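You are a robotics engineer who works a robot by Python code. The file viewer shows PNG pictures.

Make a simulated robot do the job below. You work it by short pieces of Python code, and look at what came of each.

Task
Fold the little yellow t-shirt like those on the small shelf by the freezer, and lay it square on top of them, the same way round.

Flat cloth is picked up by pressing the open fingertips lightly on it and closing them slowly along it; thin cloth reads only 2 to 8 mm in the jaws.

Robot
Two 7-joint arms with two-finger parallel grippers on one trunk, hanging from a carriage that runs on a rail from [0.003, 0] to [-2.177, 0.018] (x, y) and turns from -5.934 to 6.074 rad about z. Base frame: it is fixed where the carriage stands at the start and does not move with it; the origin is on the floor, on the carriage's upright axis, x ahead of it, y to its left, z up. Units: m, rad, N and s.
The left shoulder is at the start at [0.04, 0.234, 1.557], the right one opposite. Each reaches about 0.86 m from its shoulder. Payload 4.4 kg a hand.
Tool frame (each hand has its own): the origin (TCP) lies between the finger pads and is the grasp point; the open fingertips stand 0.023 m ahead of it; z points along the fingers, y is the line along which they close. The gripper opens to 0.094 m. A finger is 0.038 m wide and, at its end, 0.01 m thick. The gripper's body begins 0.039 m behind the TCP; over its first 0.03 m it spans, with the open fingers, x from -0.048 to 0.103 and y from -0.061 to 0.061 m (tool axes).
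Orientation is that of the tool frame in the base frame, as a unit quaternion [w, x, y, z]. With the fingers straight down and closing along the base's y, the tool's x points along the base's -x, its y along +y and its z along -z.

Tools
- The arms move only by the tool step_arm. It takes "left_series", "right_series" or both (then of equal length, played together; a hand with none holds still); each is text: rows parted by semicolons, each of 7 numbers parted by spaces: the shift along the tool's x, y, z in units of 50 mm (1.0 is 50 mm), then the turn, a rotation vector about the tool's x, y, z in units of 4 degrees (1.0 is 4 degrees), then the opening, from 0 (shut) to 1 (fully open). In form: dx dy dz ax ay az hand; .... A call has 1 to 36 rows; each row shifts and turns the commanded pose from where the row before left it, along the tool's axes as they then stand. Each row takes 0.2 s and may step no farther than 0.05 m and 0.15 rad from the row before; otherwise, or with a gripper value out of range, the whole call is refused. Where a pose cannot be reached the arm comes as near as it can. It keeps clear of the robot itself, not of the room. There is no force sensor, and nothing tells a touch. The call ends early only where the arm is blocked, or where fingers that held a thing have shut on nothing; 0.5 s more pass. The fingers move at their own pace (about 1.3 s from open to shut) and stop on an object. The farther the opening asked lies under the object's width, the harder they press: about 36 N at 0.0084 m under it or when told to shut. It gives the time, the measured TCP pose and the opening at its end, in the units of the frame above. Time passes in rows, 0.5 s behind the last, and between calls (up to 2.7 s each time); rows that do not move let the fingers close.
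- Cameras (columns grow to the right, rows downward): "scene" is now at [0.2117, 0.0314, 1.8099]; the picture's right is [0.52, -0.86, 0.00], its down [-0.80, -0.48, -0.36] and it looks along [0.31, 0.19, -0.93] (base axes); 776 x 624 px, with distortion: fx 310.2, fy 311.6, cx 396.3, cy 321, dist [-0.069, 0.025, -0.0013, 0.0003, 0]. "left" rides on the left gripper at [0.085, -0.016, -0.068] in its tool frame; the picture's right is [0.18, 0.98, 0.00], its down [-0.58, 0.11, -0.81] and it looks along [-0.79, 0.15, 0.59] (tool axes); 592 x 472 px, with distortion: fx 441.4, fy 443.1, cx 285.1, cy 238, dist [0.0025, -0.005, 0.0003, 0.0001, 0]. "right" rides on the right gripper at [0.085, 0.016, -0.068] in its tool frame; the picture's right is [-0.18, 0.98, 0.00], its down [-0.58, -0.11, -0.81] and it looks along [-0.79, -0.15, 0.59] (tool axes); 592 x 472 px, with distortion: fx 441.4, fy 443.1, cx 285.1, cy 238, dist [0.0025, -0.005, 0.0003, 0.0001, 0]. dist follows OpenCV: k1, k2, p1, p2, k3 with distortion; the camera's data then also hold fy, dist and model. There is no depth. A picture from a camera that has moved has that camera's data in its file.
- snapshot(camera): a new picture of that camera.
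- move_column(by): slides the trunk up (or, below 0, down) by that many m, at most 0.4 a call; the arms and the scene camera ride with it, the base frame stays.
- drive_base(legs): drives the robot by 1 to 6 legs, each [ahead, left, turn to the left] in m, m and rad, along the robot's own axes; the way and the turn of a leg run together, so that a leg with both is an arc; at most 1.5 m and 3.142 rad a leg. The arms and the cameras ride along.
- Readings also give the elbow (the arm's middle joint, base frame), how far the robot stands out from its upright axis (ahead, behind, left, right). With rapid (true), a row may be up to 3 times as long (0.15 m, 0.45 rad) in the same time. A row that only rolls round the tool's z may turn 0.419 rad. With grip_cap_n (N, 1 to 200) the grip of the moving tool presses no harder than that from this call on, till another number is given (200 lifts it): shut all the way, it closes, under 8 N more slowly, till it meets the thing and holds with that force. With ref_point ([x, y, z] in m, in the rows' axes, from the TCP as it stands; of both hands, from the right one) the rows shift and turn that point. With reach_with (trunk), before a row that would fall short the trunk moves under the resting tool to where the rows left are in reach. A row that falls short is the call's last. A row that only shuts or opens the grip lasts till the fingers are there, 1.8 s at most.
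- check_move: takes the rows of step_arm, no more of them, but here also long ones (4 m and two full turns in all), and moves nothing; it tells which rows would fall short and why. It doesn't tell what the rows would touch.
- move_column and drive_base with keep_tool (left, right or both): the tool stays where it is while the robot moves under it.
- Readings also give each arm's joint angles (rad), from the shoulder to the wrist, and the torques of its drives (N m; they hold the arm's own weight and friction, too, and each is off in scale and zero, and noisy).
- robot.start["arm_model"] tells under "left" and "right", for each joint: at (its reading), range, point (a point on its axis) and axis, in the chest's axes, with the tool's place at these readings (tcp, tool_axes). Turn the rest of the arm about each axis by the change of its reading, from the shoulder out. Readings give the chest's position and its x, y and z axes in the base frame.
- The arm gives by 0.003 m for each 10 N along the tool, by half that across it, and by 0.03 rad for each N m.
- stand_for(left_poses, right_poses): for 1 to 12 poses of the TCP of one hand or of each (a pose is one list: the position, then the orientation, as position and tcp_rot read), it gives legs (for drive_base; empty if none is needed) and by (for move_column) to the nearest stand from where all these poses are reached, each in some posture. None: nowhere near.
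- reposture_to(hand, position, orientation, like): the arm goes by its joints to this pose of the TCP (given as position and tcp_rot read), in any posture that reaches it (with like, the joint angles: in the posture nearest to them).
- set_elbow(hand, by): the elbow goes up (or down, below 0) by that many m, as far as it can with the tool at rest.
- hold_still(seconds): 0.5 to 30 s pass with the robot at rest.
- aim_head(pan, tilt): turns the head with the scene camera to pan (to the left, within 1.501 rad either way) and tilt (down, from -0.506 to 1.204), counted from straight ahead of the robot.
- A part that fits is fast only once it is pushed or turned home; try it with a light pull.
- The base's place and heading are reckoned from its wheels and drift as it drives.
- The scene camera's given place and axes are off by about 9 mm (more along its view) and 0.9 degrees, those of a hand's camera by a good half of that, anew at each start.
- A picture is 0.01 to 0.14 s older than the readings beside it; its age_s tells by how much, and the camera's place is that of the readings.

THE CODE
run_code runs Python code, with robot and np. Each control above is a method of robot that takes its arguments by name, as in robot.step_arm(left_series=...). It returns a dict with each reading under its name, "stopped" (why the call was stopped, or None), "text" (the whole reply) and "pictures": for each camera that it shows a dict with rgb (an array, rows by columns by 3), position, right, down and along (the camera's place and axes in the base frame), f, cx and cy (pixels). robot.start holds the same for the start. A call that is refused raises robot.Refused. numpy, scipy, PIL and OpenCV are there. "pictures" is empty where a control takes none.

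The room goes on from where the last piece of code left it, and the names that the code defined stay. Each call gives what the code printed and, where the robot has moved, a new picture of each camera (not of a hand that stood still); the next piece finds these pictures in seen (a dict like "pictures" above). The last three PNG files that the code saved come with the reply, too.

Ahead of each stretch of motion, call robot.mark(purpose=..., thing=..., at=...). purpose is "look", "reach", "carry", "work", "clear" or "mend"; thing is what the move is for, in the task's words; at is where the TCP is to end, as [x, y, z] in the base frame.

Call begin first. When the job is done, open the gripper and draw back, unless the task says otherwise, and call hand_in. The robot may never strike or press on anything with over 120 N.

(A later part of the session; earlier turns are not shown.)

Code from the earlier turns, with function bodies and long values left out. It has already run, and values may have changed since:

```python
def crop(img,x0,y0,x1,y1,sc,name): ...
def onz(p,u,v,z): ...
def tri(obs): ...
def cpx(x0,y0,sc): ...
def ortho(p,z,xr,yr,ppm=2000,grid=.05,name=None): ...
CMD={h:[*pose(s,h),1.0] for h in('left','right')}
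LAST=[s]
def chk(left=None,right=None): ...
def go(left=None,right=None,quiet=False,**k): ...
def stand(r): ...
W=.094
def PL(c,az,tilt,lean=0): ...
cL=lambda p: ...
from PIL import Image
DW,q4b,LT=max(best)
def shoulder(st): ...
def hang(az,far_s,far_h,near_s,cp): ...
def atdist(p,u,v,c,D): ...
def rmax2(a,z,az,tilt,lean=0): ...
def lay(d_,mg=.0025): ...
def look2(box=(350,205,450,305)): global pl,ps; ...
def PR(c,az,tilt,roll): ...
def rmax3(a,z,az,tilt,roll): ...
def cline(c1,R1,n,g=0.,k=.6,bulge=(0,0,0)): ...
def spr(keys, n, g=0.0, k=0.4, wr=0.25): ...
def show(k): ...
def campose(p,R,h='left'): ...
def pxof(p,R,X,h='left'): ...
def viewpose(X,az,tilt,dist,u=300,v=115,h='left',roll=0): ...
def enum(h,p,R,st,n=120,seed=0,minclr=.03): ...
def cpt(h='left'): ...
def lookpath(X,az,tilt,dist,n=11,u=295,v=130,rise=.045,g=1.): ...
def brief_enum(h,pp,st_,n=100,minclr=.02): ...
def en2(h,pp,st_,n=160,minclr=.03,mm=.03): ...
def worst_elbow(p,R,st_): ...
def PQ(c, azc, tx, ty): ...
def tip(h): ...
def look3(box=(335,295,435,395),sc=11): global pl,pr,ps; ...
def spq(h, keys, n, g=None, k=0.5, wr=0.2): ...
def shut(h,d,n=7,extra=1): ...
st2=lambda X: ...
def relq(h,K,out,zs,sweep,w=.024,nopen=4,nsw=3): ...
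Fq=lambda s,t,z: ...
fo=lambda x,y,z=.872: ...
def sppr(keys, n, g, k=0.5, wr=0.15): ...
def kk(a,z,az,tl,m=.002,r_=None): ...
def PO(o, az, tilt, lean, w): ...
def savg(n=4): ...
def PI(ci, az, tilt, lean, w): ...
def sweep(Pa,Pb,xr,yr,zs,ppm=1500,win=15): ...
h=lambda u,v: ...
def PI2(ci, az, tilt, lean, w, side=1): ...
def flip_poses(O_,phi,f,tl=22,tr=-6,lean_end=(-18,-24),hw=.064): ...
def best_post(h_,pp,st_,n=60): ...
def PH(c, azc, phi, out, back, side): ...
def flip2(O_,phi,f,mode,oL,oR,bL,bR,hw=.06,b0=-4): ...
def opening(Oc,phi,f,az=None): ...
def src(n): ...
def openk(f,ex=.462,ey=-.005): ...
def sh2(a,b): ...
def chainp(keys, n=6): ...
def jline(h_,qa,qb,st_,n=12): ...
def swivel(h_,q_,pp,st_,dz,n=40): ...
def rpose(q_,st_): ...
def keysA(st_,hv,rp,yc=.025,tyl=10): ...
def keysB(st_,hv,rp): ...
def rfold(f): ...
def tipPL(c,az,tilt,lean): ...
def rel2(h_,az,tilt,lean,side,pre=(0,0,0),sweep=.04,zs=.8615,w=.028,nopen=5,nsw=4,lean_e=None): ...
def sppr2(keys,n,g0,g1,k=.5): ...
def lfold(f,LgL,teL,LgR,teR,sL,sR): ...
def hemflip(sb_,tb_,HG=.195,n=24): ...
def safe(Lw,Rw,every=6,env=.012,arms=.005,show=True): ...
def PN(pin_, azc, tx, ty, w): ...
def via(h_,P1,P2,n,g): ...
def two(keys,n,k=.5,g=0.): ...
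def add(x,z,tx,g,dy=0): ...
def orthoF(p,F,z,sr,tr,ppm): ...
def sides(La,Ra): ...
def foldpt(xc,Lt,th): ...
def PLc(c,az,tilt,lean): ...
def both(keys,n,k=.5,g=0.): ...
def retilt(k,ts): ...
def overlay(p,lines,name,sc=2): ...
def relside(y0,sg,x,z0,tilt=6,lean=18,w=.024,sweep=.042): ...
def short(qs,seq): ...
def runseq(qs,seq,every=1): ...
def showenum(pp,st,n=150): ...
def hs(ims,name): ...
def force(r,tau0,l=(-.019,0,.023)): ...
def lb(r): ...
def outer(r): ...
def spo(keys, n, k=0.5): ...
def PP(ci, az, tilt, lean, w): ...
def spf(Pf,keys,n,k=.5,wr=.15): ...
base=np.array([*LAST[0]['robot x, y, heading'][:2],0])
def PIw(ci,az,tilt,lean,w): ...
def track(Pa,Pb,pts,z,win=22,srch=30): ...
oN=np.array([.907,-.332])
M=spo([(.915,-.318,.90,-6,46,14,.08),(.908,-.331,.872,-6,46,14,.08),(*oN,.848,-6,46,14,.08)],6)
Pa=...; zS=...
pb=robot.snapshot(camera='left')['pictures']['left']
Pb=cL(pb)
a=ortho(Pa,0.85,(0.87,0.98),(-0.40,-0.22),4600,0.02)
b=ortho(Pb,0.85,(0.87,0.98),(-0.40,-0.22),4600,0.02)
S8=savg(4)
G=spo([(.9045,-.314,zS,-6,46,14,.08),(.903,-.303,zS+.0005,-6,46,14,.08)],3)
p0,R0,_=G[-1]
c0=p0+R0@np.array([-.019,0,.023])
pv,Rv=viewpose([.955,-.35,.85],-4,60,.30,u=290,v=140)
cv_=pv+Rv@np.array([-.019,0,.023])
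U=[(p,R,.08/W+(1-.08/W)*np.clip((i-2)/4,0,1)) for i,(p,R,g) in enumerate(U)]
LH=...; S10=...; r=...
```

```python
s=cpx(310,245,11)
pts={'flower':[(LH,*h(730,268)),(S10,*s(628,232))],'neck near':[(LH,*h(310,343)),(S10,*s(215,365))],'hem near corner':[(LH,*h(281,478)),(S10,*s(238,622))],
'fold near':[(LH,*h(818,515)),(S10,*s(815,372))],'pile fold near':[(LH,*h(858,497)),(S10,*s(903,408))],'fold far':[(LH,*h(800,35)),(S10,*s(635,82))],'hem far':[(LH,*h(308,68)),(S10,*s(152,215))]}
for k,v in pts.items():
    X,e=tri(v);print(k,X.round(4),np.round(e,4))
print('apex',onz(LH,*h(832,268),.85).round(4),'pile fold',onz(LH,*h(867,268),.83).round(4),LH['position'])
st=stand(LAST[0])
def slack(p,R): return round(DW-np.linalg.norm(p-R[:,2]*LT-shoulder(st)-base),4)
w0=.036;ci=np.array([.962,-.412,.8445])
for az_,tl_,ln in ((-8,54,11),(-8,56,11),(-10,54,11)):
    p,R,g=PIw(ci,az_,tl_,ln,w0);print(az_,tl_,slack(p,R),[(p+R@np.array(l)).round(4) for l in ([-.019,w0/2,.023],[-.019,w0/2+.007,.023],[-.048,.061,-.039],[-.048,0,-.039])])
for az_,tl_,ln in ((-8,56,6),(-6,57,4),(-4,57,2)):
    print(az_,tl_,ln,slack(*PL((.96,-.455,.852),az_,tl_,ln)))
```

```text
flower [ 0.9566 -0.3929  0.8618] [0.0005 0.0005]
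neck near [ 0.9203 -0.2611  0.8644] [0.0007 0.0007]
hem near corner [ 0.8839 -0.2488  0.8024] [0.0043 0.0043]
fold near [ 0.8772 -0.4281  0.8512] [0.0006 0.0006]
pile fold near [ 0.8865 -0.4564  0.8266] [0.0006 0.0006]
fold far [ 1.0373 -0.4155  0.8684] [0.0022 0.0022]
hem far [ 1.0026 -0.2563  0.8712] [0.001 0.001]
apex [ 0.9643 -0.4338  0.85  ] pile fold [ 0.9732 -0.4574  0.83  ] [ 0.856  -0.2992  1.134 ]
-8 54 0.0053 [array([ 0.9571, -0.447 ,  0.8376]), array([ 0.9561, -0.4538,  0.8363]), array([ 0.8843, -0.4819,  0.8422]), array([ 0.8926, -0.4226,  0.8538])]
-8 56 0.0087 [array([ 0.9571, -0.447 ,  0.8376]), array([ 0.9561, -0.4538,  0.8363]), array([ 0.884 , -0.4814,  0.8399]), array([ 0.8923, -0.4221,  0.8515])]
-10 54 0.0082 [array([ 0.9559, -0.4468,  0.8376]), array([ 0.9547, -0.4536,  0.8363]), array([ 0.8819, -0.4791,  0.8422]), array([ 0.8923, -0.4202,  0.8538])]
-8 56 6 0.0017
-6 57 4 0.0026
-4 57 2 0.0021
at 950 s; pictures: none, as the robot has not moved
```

```python
p0,R0,_=CMD['left'];i0=p0+R0@np.array([-.019,-.047,.023]);print(i0)
AZ,TL,LN=-9,54,10
D=spf(PIw,[(*i0,-4,60,0,.094),(.935,-.37,.93,-7,57,5,.055),(.961,-.412,.885,AZ,TL,LN,w0),(*ci,AZ,TL,LN,w0)],13)
D=[(p,R,min(g,1-(1-w0/W)*min(1,(i+1)/7))) for i,(p,R,g) in enumerate(D)];D+=[D[-1]]
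if safe(D,None,every=4):
    robot.mark(purpose='reach',thing='little yellow t-shirt',at=[round(float(v),3) for v in D[-1][0]])
    r=go(D,quiet=True);lb(r);print(outer(r))
    pl=robot.snapshot(camera='left')['pictures']['left'];Image.fromarray(pl['rgb']).resize((1184,944)).save('l.png');Pa=cL(pl)
    S8=savg(4);crop(S8['rgb'],310,245,410,315,11,'c.png')
```

```text
[ 0.8883 -0.274   0.9949]
0       err 0.000 0.000 arms 0.345 L table 0.121 R table 0.064 elb [ 0.59 -0.03  1.1 ] [-0.56 -0.17  1.03] [ 1.5  2.1 -1.5  1.4  0.6 -1.2 -1.8] [ 1.3  0.9 -1.4  2.1  1.1 -1.4 -2.2]
4       err 0.000 0.000 arms 0.345 L table 0.121 R table 0.064 elb [ 0.59 -0.09  1.09] [-0.56 -0.17  1.03] [ 1.5  1.9 -1.6  1.2  0.7 -1.1 -1.9] [ 1.3  0.9 -1.4  2.1  1.1 -1.4 -2.2]
8       err 0.000 0.000 arms 0.345 L table 0.118 R table 0.064 elb [ 0.58 -0.2   1.08] [-0.56 -0.17  1.03] [ 1.5  1.6 -1.8  0.7  0.9 -0.8 -2.1] [ 1.3  0.9 -1.4  2.1  1.1 -1.4 -2.2]
12      err 0.000 0.000 arms 0.345 L table 0.106 R table 0.064 elb [ 0.56 -0.25  1.05] [-0.56 -0.17  1.03] [ 1.2  1.5 -2.   0.4  1.3 -0.6 -2.1] [ 1.3  0.9 -1.4  2.1  1.1 -1.4 -2.2]
13      err 0.000 0.000 arms 0.345 L table 0.106 R table 0.064 elb [ 0.56 -0.25  1.05] [-0.56 -0.17  1.03] [ 1.2  1.5 -2.   0.4  1.3 -0.6 -2.1] [ 1.3  0.9 -1.4  2.1  1.1 -1.4 -2.2]
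worst [0.0002 0.    ] [0.3447 0.1058 0.0635]
check: every row is in reach
OK
 None corner [ 0.9619 -0.4272  0.8435] dev [2.6 2.3 2.1] rot [-0.12 -0.13  0.47] w 0.0361 q [ 1.17  1.46 -1.92  0.4   1.32 -0.64 -2.1 ] tau [6.24, 6.66, 2.93, -5.4, -0.06, 0.05, -0.03] chest 1.0835
[ 0.9582 -0.4516  0.8392]
at 954 s; pictures: scene, left, l.png, c.png
```

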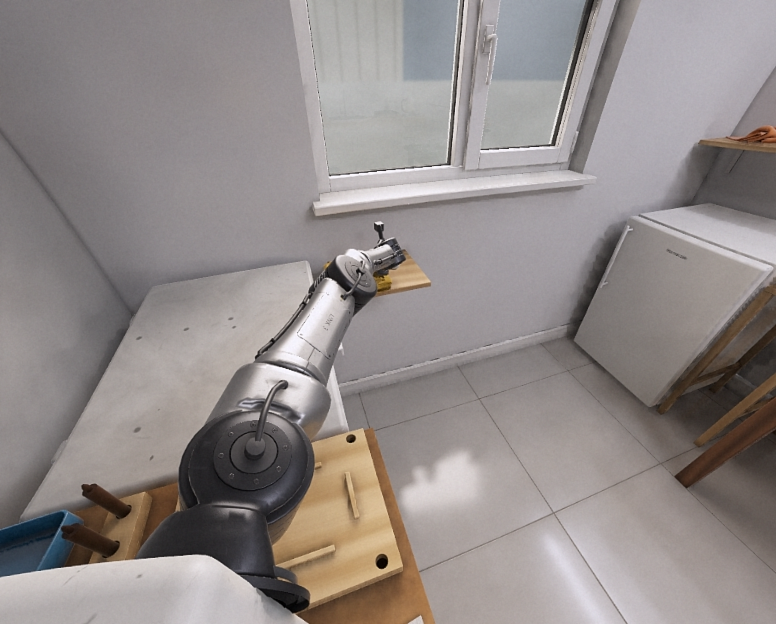

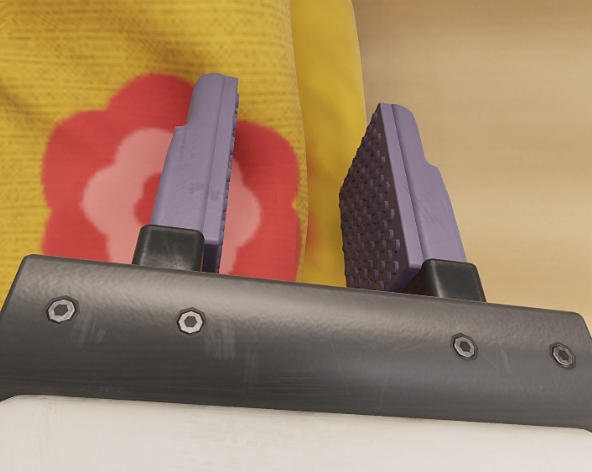

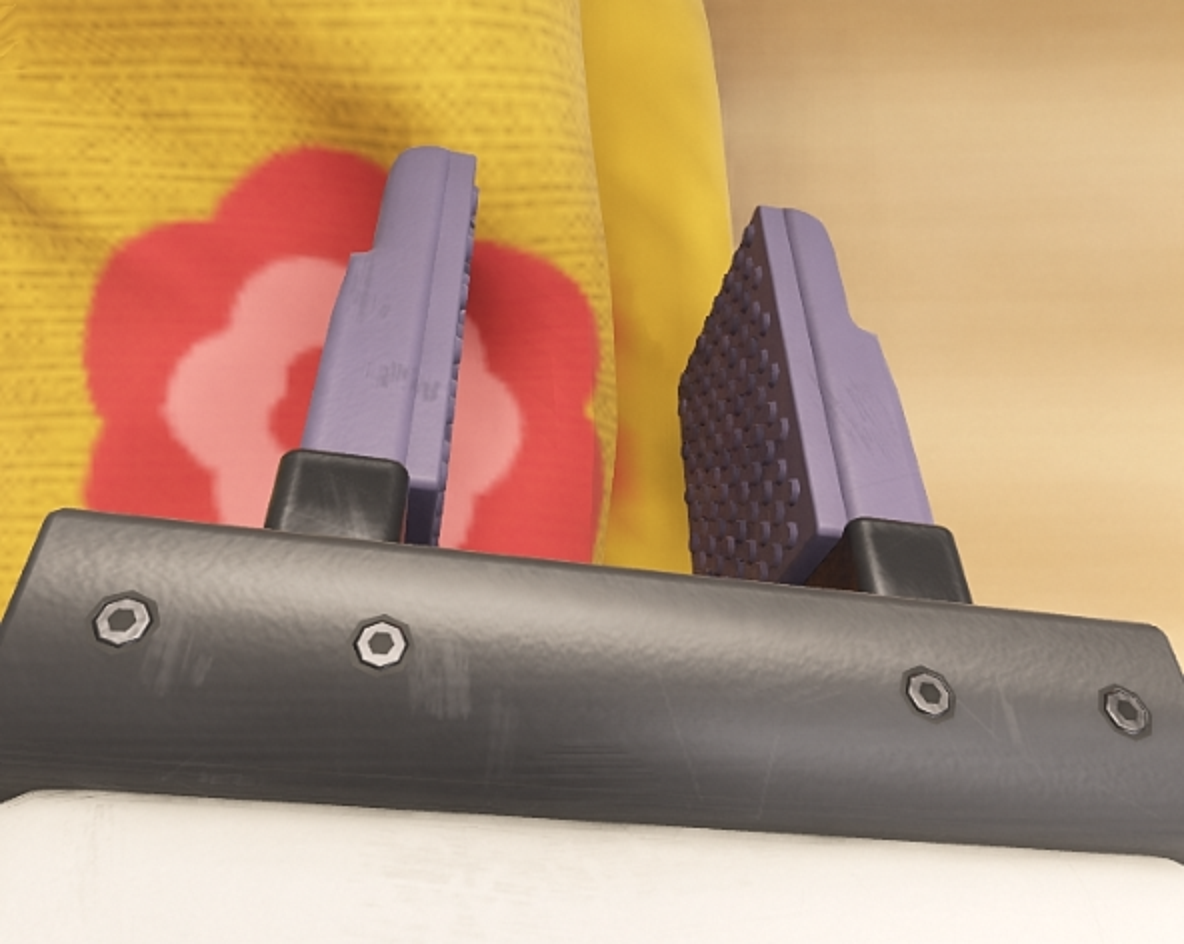

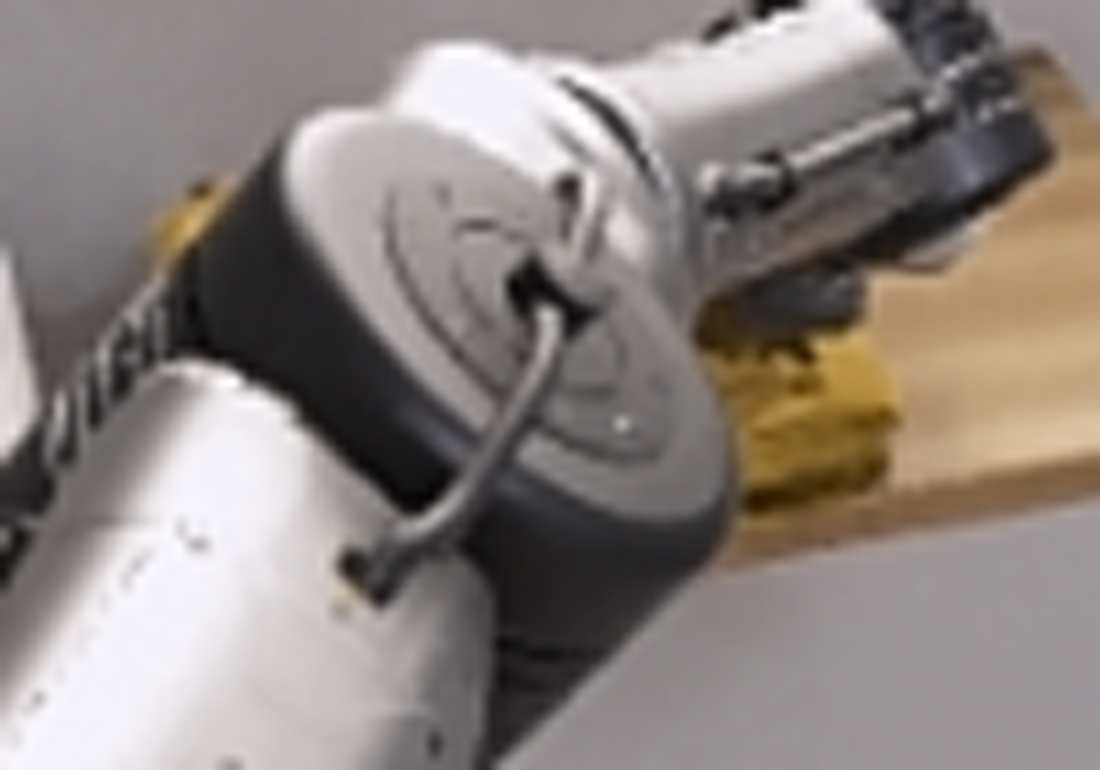

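```python
n=7;Pn=[]
for i in range(1,n+3):
    fs=np.clip((i-1)/(n-1),0,1);w_=w0+(.006-w0)*fs
    Pn.append((*PI(ci,AZ,TL,LN+3.5*min(1,fs*2),w_),w0/W*max(0,1-i/n)))
p,R,g=Pn[-1];print([(p+R@np.array(l)).round(4) for l in ([-.019,.003,.023],[-.048,.061,-.039],[-.048,0,-.039])])
if safe(Pn,None,show=False):
    r=go(Pn,quiet=True,grip_cap_n=18);lb(r)
    pl=robot.snapshot(camera='left')['pictures']['left'];Image.fromarray(pl['rgb']).resize((1184,944)).save('l.png');Pb=cL(pl)
    a=ortho(Pa,0.85,(0.92,1.05),(-0.48,-0.33),4500,0.02);b=ortho(Pb,0.85,(0.92,1.05),(-0.48,-0.33),4500,0.02);hs([a,b],'a.png')
```

```text
[array([ 0.9611, -0.4178,  0.8431]), array([ 0.8854, -0.4659,  0.8422]), array([ 0.8947, -0.4074,  0.8564])]
worst [0.0002 0.    ] [0.3447 0.1049 0.0636]
check: every row is in reach
OK
 None corner [ 0.9645 -0.4148  0.8458] dev [3.  0.2 2. ] rot [-0.37 -0.15  0.4 ] w 0.0064 q [ 1.18  1.49 -1.92  0.45  1.24 -0.68 -2.09] tau [3.84, 7.5, 2.42, -4.48, 0.08, -0.5, -0.06] chest 1.0834
at 956 s; pictures: scene, left, l.png, a.png
```

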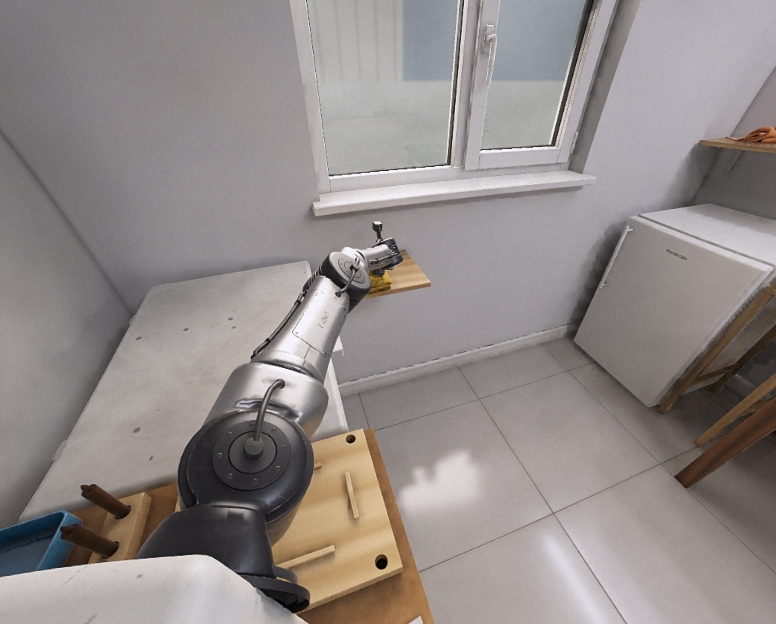

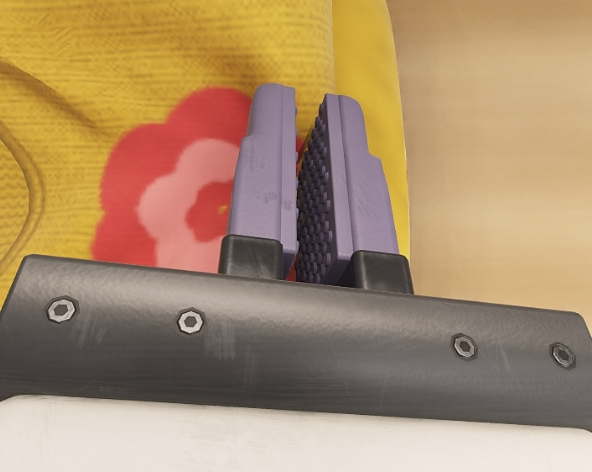

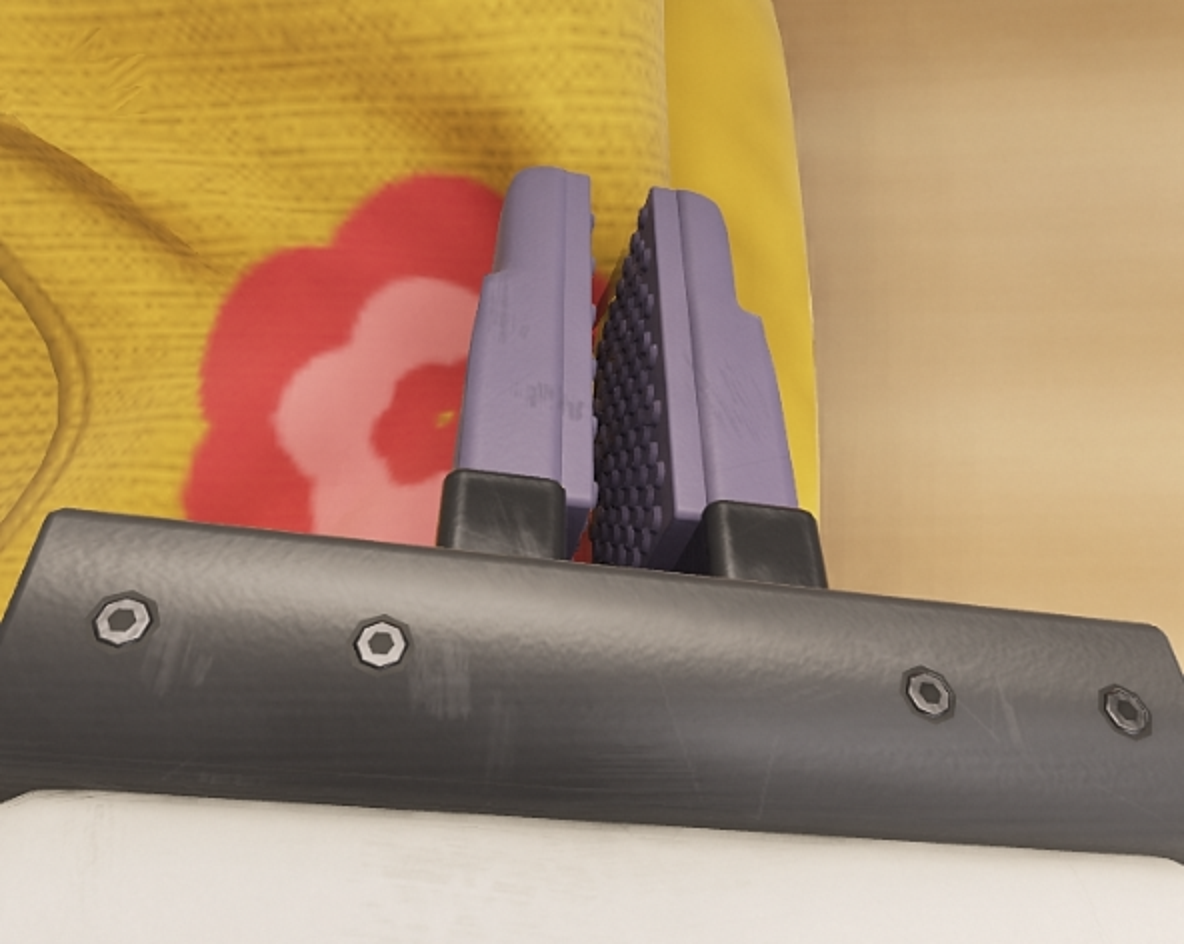

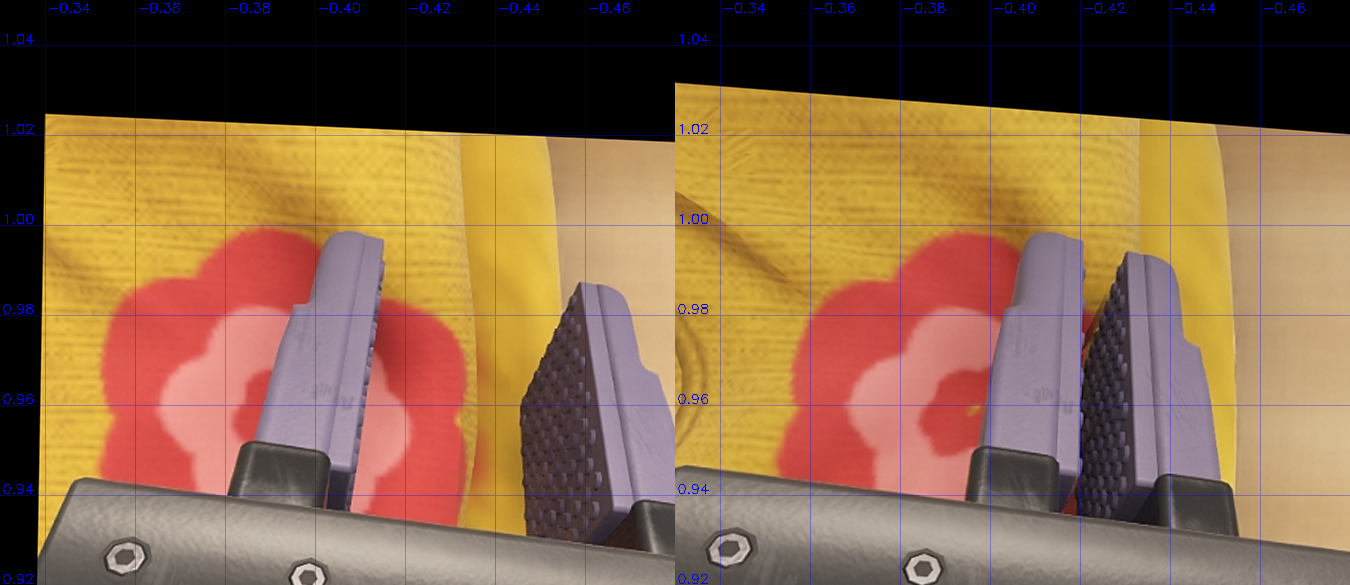

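```python
c0=cpt();print(c0);st=stand(LAST[0])
for az_ in (-8,-7,-6,-5,-4): print(az_,slack(*PL((.9605,-.441,.855),az_,54,8)))
azE=[a for a in np.arange(-9,0,.25) if slack(*PL((.9605,-.441,.855),a,54,8))>.0016][-1];print(azE)
B=sppr([(*c0,AZ,TL,LN+3.5),(.961,-.419,.853,AZ,54,12),(.9605,-.441,.855,azE,54,8)],7,0.)
if safe(B,None,every=3):
    robot.mark(purpose='carry',thing='little yellow t-shirt',at=[round(float(v),3) for v in B[-1][0]])
    r=go(B,quiet=True);lb(r)
    pl=robot.snapshot(camera='left')['pictures']['left'];Pb=cL(pl);ortho(Pb,0.853,(0.92,1.05),(-0.49,-0.33),4500,0.02,'a.png')
    S11=savg(6);crop(S11['rgb'],310,245,410,315,11,'c.png')
    a=ortho(S10,0.84,(0.80,1.12),(-0.36,-0.20),2600,0.02);b=ortho(S11,0.84,(0.80,1.12),(-0.36,-0.20),2600,0.02);hs([a,b],'b.png')
```

```text
[ 0.9615 -0.4149  0.8438]
-8 0.0036
-7 0.0025
-6 0.0013
-5 -0.0
-4 -0.0013
-6.5
0       err 0.000 0.000 arms 0.345 L table 0.110 R table 0.064 elb [ 0.56 -0.24  1.06] [-0.56 -0.17  1.03] [ 1.2  1.5 -1.9  0.5  1.2 -0.7 -2.1] [ 1.3  0.9 -1.4  2.1  1.1 -1.4 -2.2]
3       err 0.000 0.000 arms 0.345 L table 0.110 R table 0.064 elb [ 0.56 -0.24  1.06] [-0.56 -0.17  1.03] [ 1.2  1.5 -1.9  0.5  1.2 -0.7 -2.1] [ 1.3  0.9 -1.4  2.1  1.1 -1.4 -2.2]
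6       err 0.001 0.000 arms 0.345 L table 0.091 R table 0.064 elb [ 0.54 -0.28  1.03] [-0.56 -0.17  1.03] [ 1.1  1.4 -1.8  0.2  1.5 -0.7 -2.3] [ 1.3  0.9 -1.4  2.1  1.1 -1.4 -2.2]
worst [0.0007 0.    ] [0.3447 0.091  0.0635]
check: every row is in reach
OK
 None corner [ 0.9609 -0.4372  0.8529] dev [ 0.3  3.9 -2.1] rot [-0.2  -0.16  0.02] w 0.0059 q [ 1.14  1.4  -1.87  0.28  1.38 -0.66 -2.17] tau [8.48, 8.2, 2.48, -6.16, -0.29, 0.51, 0.01] chest 1.0834
at 958 s; pictures: scene, left, a.png, c.png, b.png
```

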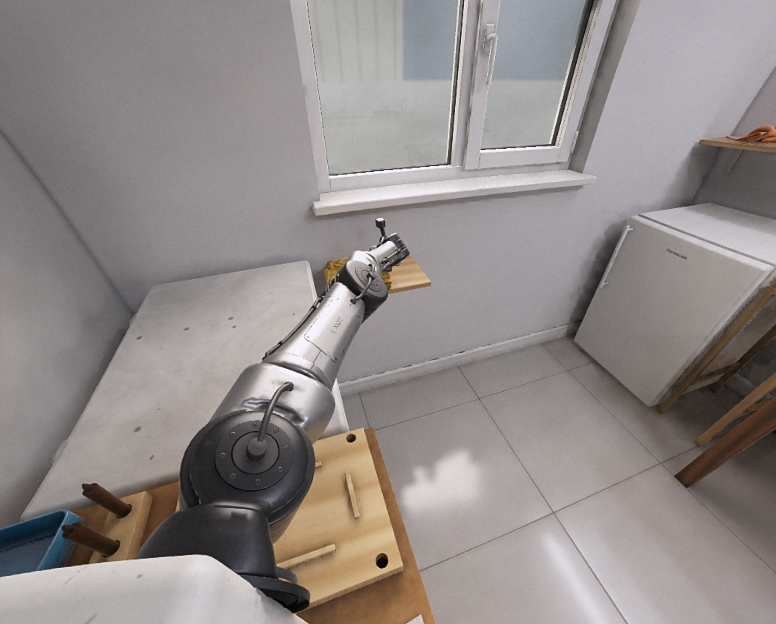

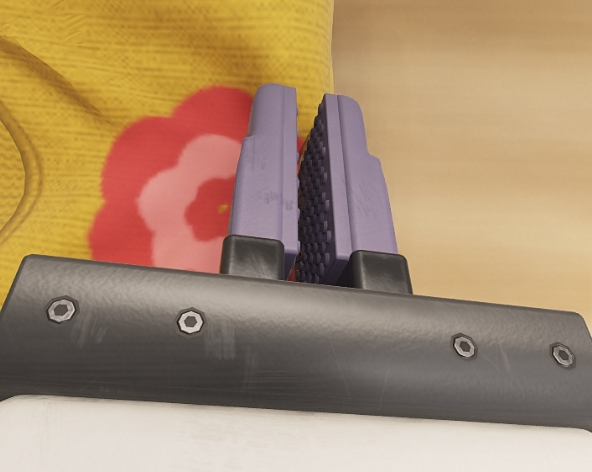

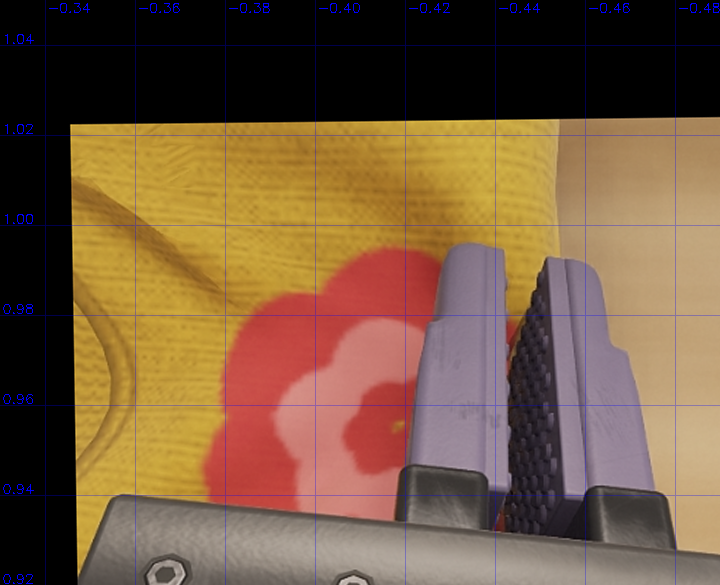

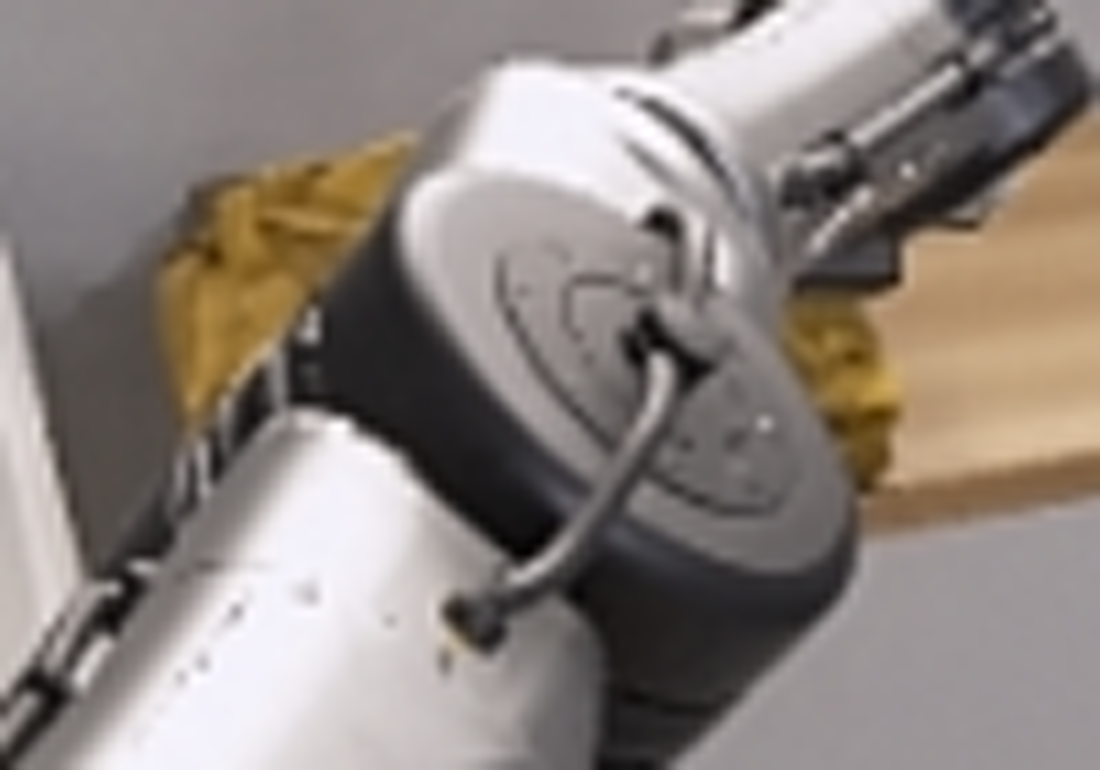

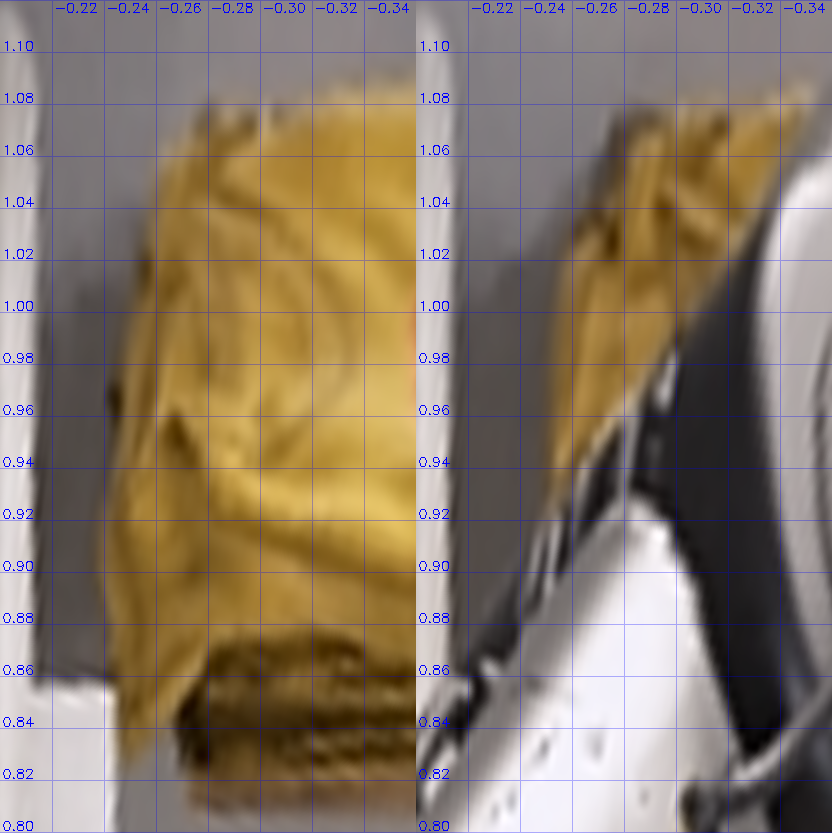

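```python
S=savg(6)
crop(S['rgb'],310,245,410,315,11,'c.png')
pl=cL(robot.snapshot(camera='left')['pictures']['left'])
Image.fromarray(pl['rgb']).resize((1184,944),Image.BICUBIC).save('l.png')
ortho(S,.86,(.80,1.17),(-.65,-.15),2000,.05,'o.png')
lb(LAST[0])
```

```text
None corner [ 0.9609 -0.4372  0.8529] dev [ 0.3  3.9 -2.1] rot [-0.2  -0.16  0.02] w 0.0059 q [ 1.14  1.4  -1.87  0.28  1.38 -0.66 -2.17] tau [8.48, 8.2, 2.48, -6.16, -0.29, 0.51, 0.01] chest 1.0834
at 958 s; pictures: c.png, l.png, o.png
```

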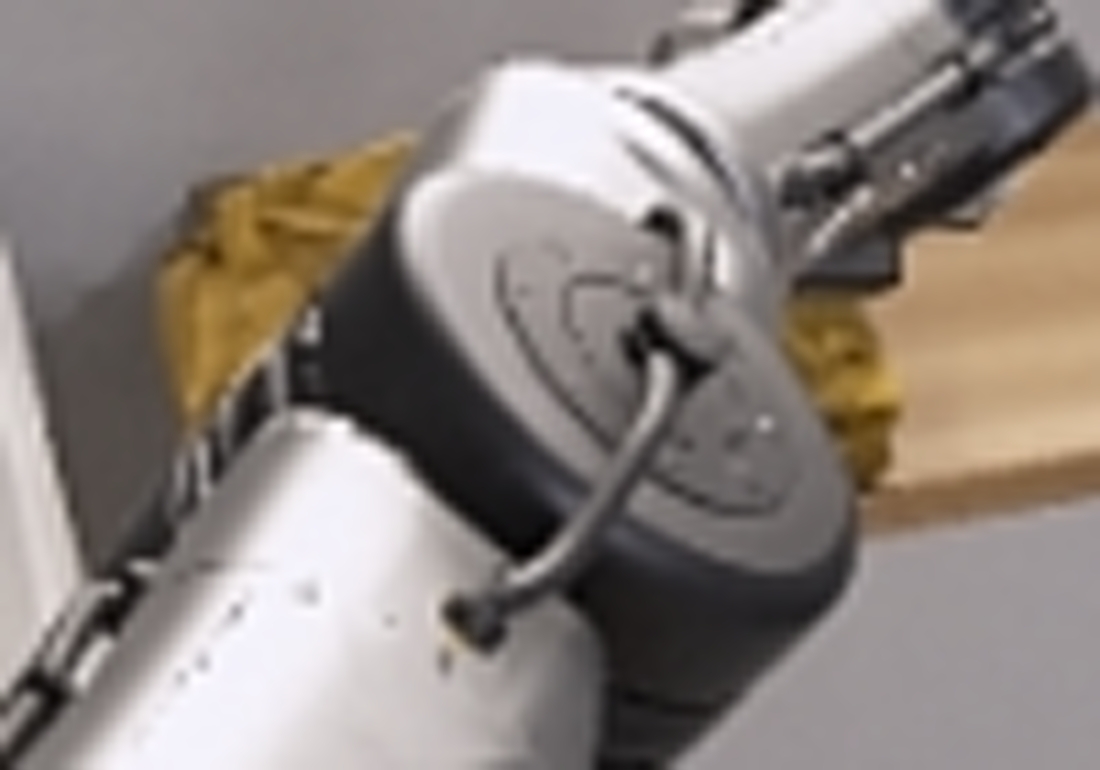

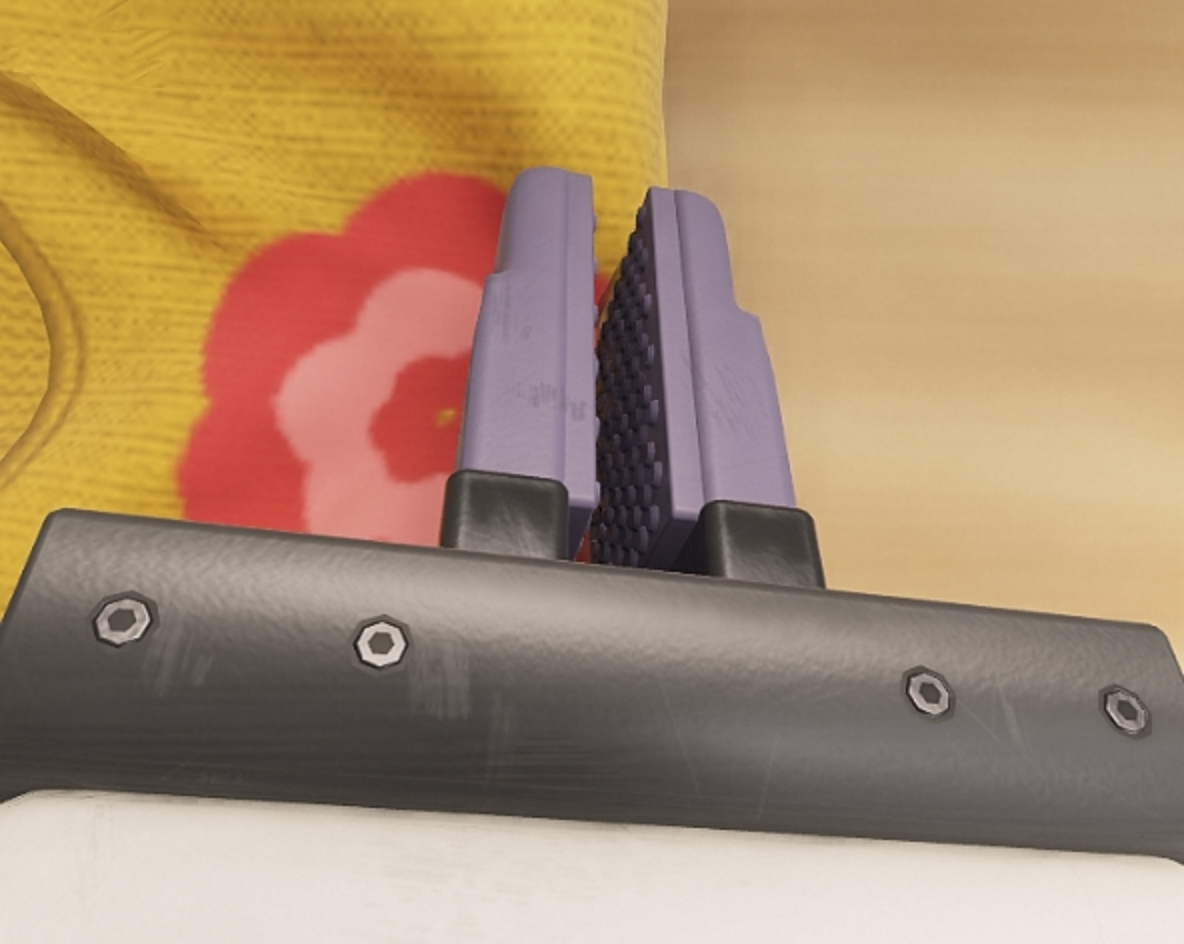

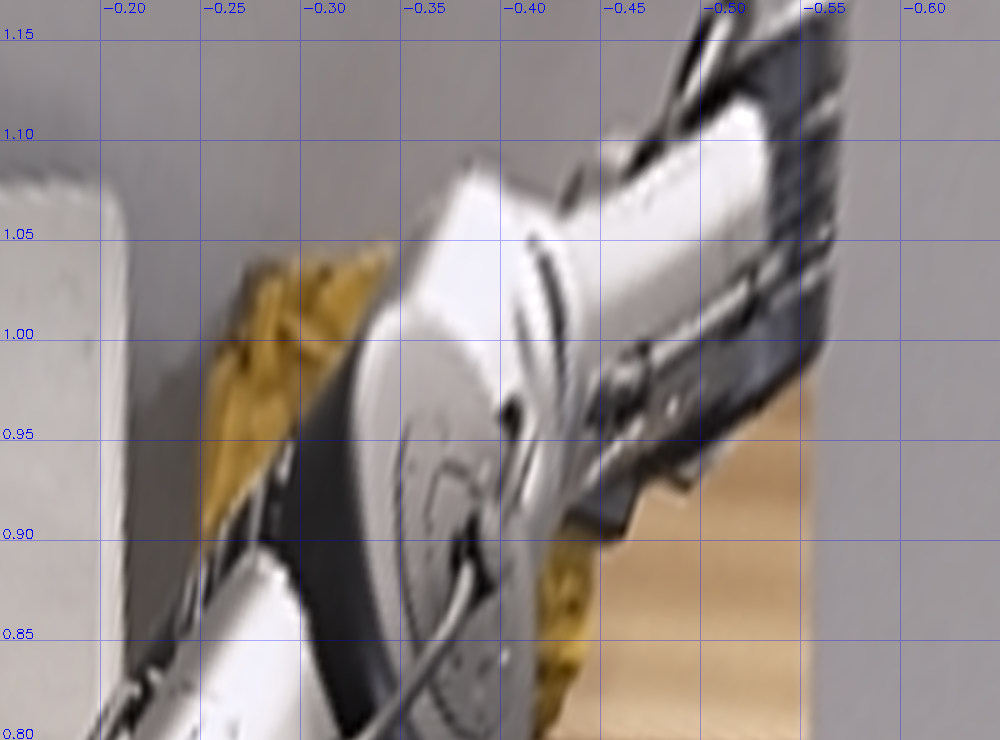

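```python
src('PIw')
k0=(.9605,-.441,.855,-6.5,54,8)
k1=(.9605,-.446,.850,-8,55.5,8)
for k in (k0,k1): print(slack(*PL(k[:3],*k[3:])))
L1=sppr([k0,k1],4,0.0)
p,R=L1[-1][:2]
ci=np.array(k1[:3])-R[:,1]*(.0059/2)
print(ci)
for w,t in ((.03,56),(.03,57),(.035,57),(.04,58)):
    print(w,t,slack(*PI(ci,-8,t,8,w)))
print(CMD['left'][2], cpt())
```

```text
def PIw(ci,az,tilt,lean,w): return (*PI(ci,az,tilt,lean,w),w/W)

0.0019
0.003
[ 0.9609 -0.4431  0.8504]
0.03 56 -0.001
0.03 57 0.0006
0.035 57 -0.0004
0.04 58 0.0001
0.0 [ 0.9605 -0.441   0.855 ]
at 958 s; pictures: none, as the robot has not moved
```

```python
L1=sppr([k0,k1],4,0.0)
L2=[PIw(ci,-8,55.5+2.3*f,8,.0059+(.03-.0059)*f) for f in (.34,.67,1,1)]
L2+=[L2[-1]]
pv,Rv=viewpose([.955,-.35,.85],-4,60,.30,u=290,v=140)
cv_=pv+Rv@np.array([-.019,0,.023]);print(cv_)
p,R=L2[-1][:2];c2=p+R@np.array([-.019,0,.023])
L3=sppr([(*c2,-8,57.8,8),(c2[0]-.002,c2[1],c2[2]+.022,-8,57.8,7),(c2[0]-.012,c2[1]+.012,c2[2]+.055,-7,58,5),(*cv_,-4,60,0)],11,.03/W)
Lw=L1+L2+L3
print([slack(*x[:2]) for x in Lw])
if safe(Lw,None,every=5,show=False):
    robot.mark(purpose='carry',thing='little yellow t-shirt',at=[float(x) for x in L1[-1][0]])
    r=go(L1,quiet=True);lb(r)
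    robot.mark(purpose='clear',thing='little yellow t-shirt',at=[float(x) for x in pv])
    r=go(L2+L3,quiet=True);lb(r)
    pl=cL(robot.snapshot(camera='left')['pictures']['left'])
    Image.fromarray(pl['rgb']).resize((1184,944),Image.BICUBIC).save('l.png')
    S=savg(6)
    crop(S['rgb'],310,245,410,315,11,'c.png')
    ortho(pl,.858,(.82,1.12),(-.52,-.2),3000,.02,'o.png')
```

```text
[ 0.885  -0.3209  0.9949]
[np.float64(0.0021), np.float64(0.0025), np.float64(0.0028), np.float64(0.003), np.float64(0.0027), np.float64(0.0023), np.float64(0.0019), np.float64(0.0019), np.float64(0.0019), np.float64(0.0051), np.float64(0.0105), np.float64(0.0222), np.float64(0.036), np.float64(0.0516), np.float64(0.0689), np.float64(0.0868), np.float64(0.1045), np.float64(0.1208), np.float64(0.1346), np.float64(0.1451)]
worst [0.1328 0.    ] [0.3447 0.08   0.0635]
NOT OK
at 958 s; pictures: none, as the robot has not moved
```

```python
safe(Lw,None,every=1,show=True)
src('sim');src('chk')
print(chk(Lw,None))
```

```text
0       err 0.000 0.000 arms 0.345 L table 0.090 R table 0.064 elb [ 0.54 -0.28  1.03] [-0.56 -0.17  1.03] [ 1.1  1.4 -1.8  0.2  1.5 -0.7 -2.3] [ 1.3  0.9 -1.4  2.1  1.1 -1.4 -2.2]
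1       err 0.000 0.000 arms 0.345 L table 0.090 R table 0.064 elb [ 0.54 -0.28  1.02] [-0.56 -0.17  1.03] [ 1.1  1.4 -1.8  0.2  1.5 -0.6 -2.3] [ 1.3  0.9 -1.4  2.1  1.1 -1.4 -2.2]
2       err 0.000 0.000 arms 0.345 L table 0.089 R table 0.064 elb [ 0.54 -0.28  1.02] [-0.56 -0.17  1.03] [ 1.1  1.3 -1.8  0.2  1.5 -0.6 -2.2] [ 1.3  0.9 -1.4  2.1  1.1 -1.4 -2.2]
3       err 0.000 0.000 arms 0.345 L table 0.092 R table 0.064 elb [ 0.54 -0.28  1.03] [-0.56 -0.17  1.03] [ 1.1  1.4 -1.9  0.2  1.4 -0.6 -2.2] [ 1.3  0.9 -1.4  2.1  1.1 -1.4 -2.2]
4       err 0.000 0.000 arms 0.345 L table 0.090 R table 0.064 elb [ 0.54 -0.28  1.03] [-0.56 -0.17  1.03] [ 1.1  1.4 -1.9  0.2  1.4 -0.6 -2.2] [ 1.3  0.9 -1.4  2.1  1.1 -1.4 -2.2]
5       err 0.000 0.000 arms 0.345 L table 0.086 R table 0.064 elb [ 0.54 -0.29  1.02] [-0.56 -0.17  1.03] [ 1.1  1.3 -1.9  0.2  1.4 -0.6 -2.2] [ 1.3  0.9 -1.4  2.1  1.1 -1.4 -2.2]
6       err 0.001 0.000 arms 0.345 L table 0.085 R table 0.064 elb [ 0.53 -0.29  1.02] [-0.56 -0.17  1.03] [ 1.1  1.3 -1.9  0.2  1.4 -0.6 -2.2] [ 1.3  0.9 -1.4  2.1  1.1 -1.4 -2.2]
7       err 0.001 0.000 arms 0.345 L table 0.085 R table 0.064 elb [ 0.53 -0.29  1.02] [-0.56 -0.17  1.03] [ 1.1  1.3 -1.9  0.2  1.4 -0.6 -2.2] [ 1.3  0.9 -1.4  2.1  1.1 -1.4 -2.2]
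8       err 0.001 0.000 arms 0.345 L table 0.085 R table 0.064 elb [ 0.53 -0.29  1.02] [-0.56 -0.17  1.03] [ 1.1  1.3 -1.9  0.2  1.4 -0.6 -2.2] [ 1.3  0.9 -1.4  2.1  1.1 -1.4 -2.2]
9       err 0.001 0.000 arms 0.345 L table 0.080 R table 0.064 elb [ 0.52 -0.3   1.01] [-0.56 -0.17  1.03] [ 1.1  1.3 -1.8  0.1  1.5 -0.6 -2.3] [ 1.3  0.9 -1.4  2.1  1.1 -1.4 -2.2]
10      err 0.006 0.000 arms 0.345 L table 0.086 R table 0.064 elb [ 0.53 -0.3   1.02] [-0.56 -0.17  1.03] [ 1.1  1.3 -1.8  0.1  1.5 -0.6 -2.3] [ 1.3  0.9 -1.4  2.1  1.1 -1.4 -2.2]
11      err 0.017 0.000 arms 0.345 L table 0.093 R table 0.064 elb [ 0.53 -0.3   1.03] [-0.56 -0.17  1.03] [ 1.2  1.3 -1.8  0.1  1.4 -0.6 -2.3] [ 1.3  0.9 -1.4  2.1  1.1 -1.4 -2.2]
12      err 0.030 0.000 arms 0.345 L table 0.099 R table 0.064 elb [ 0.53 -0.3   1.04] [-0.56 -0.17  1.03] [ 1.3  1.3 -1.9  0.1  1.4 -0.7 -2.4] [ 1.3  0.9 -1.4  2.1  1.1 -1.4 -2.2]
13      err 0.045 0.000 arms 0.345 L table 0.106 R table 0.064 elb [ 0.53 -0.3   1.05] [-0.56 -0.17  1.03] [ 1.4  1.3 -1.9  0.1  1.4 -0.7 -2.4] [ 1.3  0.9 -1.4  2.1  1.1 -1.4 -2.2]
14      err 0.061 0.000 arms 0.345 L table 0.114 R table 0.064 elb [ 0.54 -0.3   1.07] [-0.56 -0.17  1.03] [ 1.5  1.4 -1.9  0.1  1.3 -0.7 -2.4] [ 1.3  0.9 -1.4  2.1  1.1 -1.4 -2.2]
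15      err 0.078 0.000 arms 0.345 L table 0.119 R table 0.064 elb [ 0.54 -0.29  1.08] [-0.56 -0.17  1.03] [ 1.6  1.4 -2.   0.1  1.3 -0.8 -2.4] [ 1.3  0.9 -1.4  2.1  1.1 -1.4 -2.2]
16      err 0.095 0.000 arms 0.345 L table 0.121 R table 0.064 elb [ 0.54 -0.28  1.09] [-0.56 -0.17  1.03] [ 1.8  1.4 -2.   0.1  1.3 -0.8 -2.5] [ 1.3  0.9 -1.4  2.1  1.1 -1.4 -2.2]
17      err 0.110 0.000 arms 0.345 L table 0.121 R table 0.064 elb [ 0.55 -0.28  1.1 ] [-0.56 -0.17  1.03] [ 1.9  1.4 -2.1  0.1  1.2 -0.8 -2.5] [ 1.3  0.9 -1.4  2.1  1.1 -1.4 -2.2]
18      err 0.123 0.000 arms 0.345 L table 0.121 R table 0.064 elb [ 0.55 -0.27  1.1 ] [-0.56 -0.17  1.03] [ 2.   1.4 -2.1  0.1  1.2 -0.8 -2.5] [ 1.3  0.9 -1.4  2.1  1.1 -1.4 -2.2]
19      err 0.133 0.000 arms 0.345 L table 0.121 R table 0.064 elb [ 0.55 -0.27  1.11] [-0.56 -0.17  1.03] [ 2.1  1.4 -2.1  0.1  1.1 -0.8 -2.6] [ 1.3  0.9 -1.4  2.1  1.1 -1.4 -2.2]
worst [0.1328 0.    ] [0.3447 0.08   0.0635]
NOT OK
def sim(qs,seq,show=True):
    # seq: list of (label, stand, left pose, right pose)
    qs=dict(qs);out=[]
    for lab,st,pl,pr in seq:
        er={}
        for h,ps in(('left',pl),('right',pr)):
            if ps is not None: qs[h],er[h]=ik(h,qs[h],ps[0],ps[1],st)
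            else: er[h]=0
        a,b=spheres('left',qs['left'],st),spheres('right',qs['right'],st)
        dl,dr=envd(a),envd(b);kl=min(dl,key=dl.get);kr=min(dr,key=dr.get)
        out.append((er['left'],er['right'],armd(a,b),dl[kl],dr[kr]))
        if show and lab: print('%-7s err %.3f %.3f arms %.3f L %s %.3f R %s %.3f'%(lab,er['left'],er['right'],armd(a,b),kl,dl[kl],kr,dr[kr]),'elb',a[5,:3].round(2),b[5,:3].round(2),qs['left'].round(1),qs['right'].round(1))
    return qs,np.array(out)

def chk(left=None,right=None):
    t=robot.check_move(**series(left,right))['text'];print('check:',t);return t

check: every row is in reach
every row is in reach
at 958 s; pictures: scene
```

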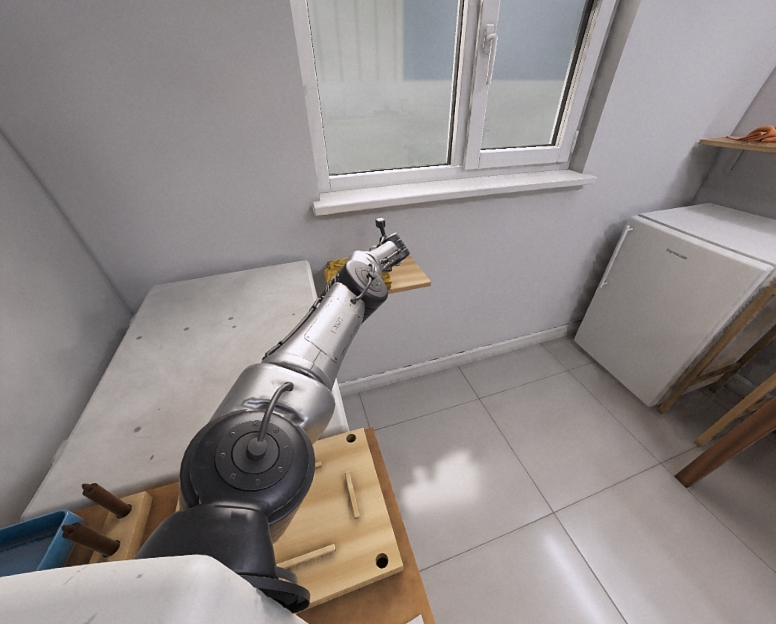

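```python
k1=(.9605,-.446,.850,-9,56.5,8)
L1=sppr([k0,k1],4,0.0)
p,R=L1[-1][:2]
ci=np.array(k1[:3])-R[:,1]*(.0059/2)
L2=[PIw(ci,-9-1.5*f,56.5+2.8*f,8,.0059+(.028-.0059)*f) for f in (.34,.67,1,1)]
L2+=[L2[-1]]
p,R=L2[-1][:2];c2=p+R@np.array([-.019,0,.023])
L3=sppr([(*c2,-10.5,59.3,8),(c2[0]-.002,c2[1],c2[2]+.022,-10.5,59.3,7),(c2[0]-.012,c2[1]+.012,c2[2]+.055,-9,59.5,5),(*cv_,-4,60,0)],11,.028/W)
Lw=L1+L2+L3
print([float(slack(*x[:2])) for x in Lw])
if safe(Lw,None,every=5,show=True):
    robot.mark(purpose='carry',thing='little yellow t-shirt',at=[float(x) for x in L1[-1][0]])
    r=go(L1,quiet=True);lb(r)
    robot.mark(purpose='clear',thing='little yellow t-shirt',at=[float(x) for x in pv])
    r=go(L2+L3,quiet=True);lb(r)
    pl=cL(robot.snapshot(camera='left')['pictures']['left'])
    Image.fromarray(pl['rgb']).resize((1184,944),Image.BICUBIC).save('l.png')
    S=savg(6)
    crop(S['rgb'],310,245,410,315,11,'c.png')
    ortho(pl,.858,(.82,1.12),(-.52,-.2),3000,.02,'o.png')
```

```text
[0.0027, 0.0039, 0.005, 0.0058, 0.0065, 0.0072, 0.0079, 0.0079, 0.0079, 0.0112, 0.0166, 0.0278, 0.0411, 0.0561, 0.0726, 0.0898, 0.1066, 0.1221, 0.1352, 0.1451]
0       err 0.000 0.000 arms 0.345 L table 0.095 R table 0.064 elb [ 0.54 -0.28  1.03] [-0.56 -0.17  1.03] [ 1.1  1.4 -1.9  0.2  1.4 -0.7 -2.2] [ 1.3  0.9 -1.4  2.1  1.1 -1.4 -2.2]
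5       err 0.000 0.000 arms 0.345 L table 0.103 R table 0.064 elb [ 0.55 -0.26  1.04] [-0.56 -0.17  1.03] [ 1.2  1.4 -1.9  0.4  1.2 -0.6 -2. ] [ 1.3  0.9 -1.4  2.1  1.1 -1.4 -2.2]
10      err 0.000 0.000 arms 0.345 L table 0.114 R table 0.064 elb [ 0.57 -0.23  1.07] [-0.56 -0.17  1.03] [ 1.4  1.5 -1.9  0.6  0.9 -0.7 -1.9] [ 1.3  0.9 -1.4  2.1  1.1 -1.4 -2.2]
15      err 0.000 0.000 arms 0.345 L table 0.121 R table 0.064 elb [ 0.59 -0.1   1.09] [-0.56 -0.17  1.03] [ 1.5  1.9 -1.6  1.2  0.6 -1.1 -1.9] [ 1.3  0.9 -1.4  2.1  1.1 -1.4 -2.2]
19      err 0.000 0.000 arms 0.345 L table 0.121 R table 0.064 elb [ 0.58 -0.02  1.09] [-0.56 -0.17  1.03] [ 1.5  2.1 -1.5  1.5  0.6 -1.2 -1.8] [ 1.3  0.9 -1.4  2.1  1.1 -1.4 -2.2]
worst [0.0002 0.    ] [0.3447 0.0947 0.0635]
check: every row is in reach
OK
 None corner [ 0.9618 -0.4431  0.8501] dev [1.2 2.9 0. ] rot [ 0.12 -0.19  0.17] w 0.0059 q [ 1.17  1.44 -1.9   0.38  1.26 -0.62 -2.06] tau [7.57, 7.44, 3.15, -6.01, -0.18, 0.58, -0.04] chest 1.0834
 None corner [ 0.8851 -0.319   0.9951] dev [-0.   1.9  0.2] rot [ 0.01 -0.16  0.3 ] w 0.0277 q [ 1.53  2.13 -1.52  1.48  0.6  -1.2  -1.83] tau [-6.6, 0.31, 12.87, -0.36, -0.52, 0.34, -0.1] chest 1.0867
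at 963 s; pictures: scene, left, l.png, c.png, o.png
```

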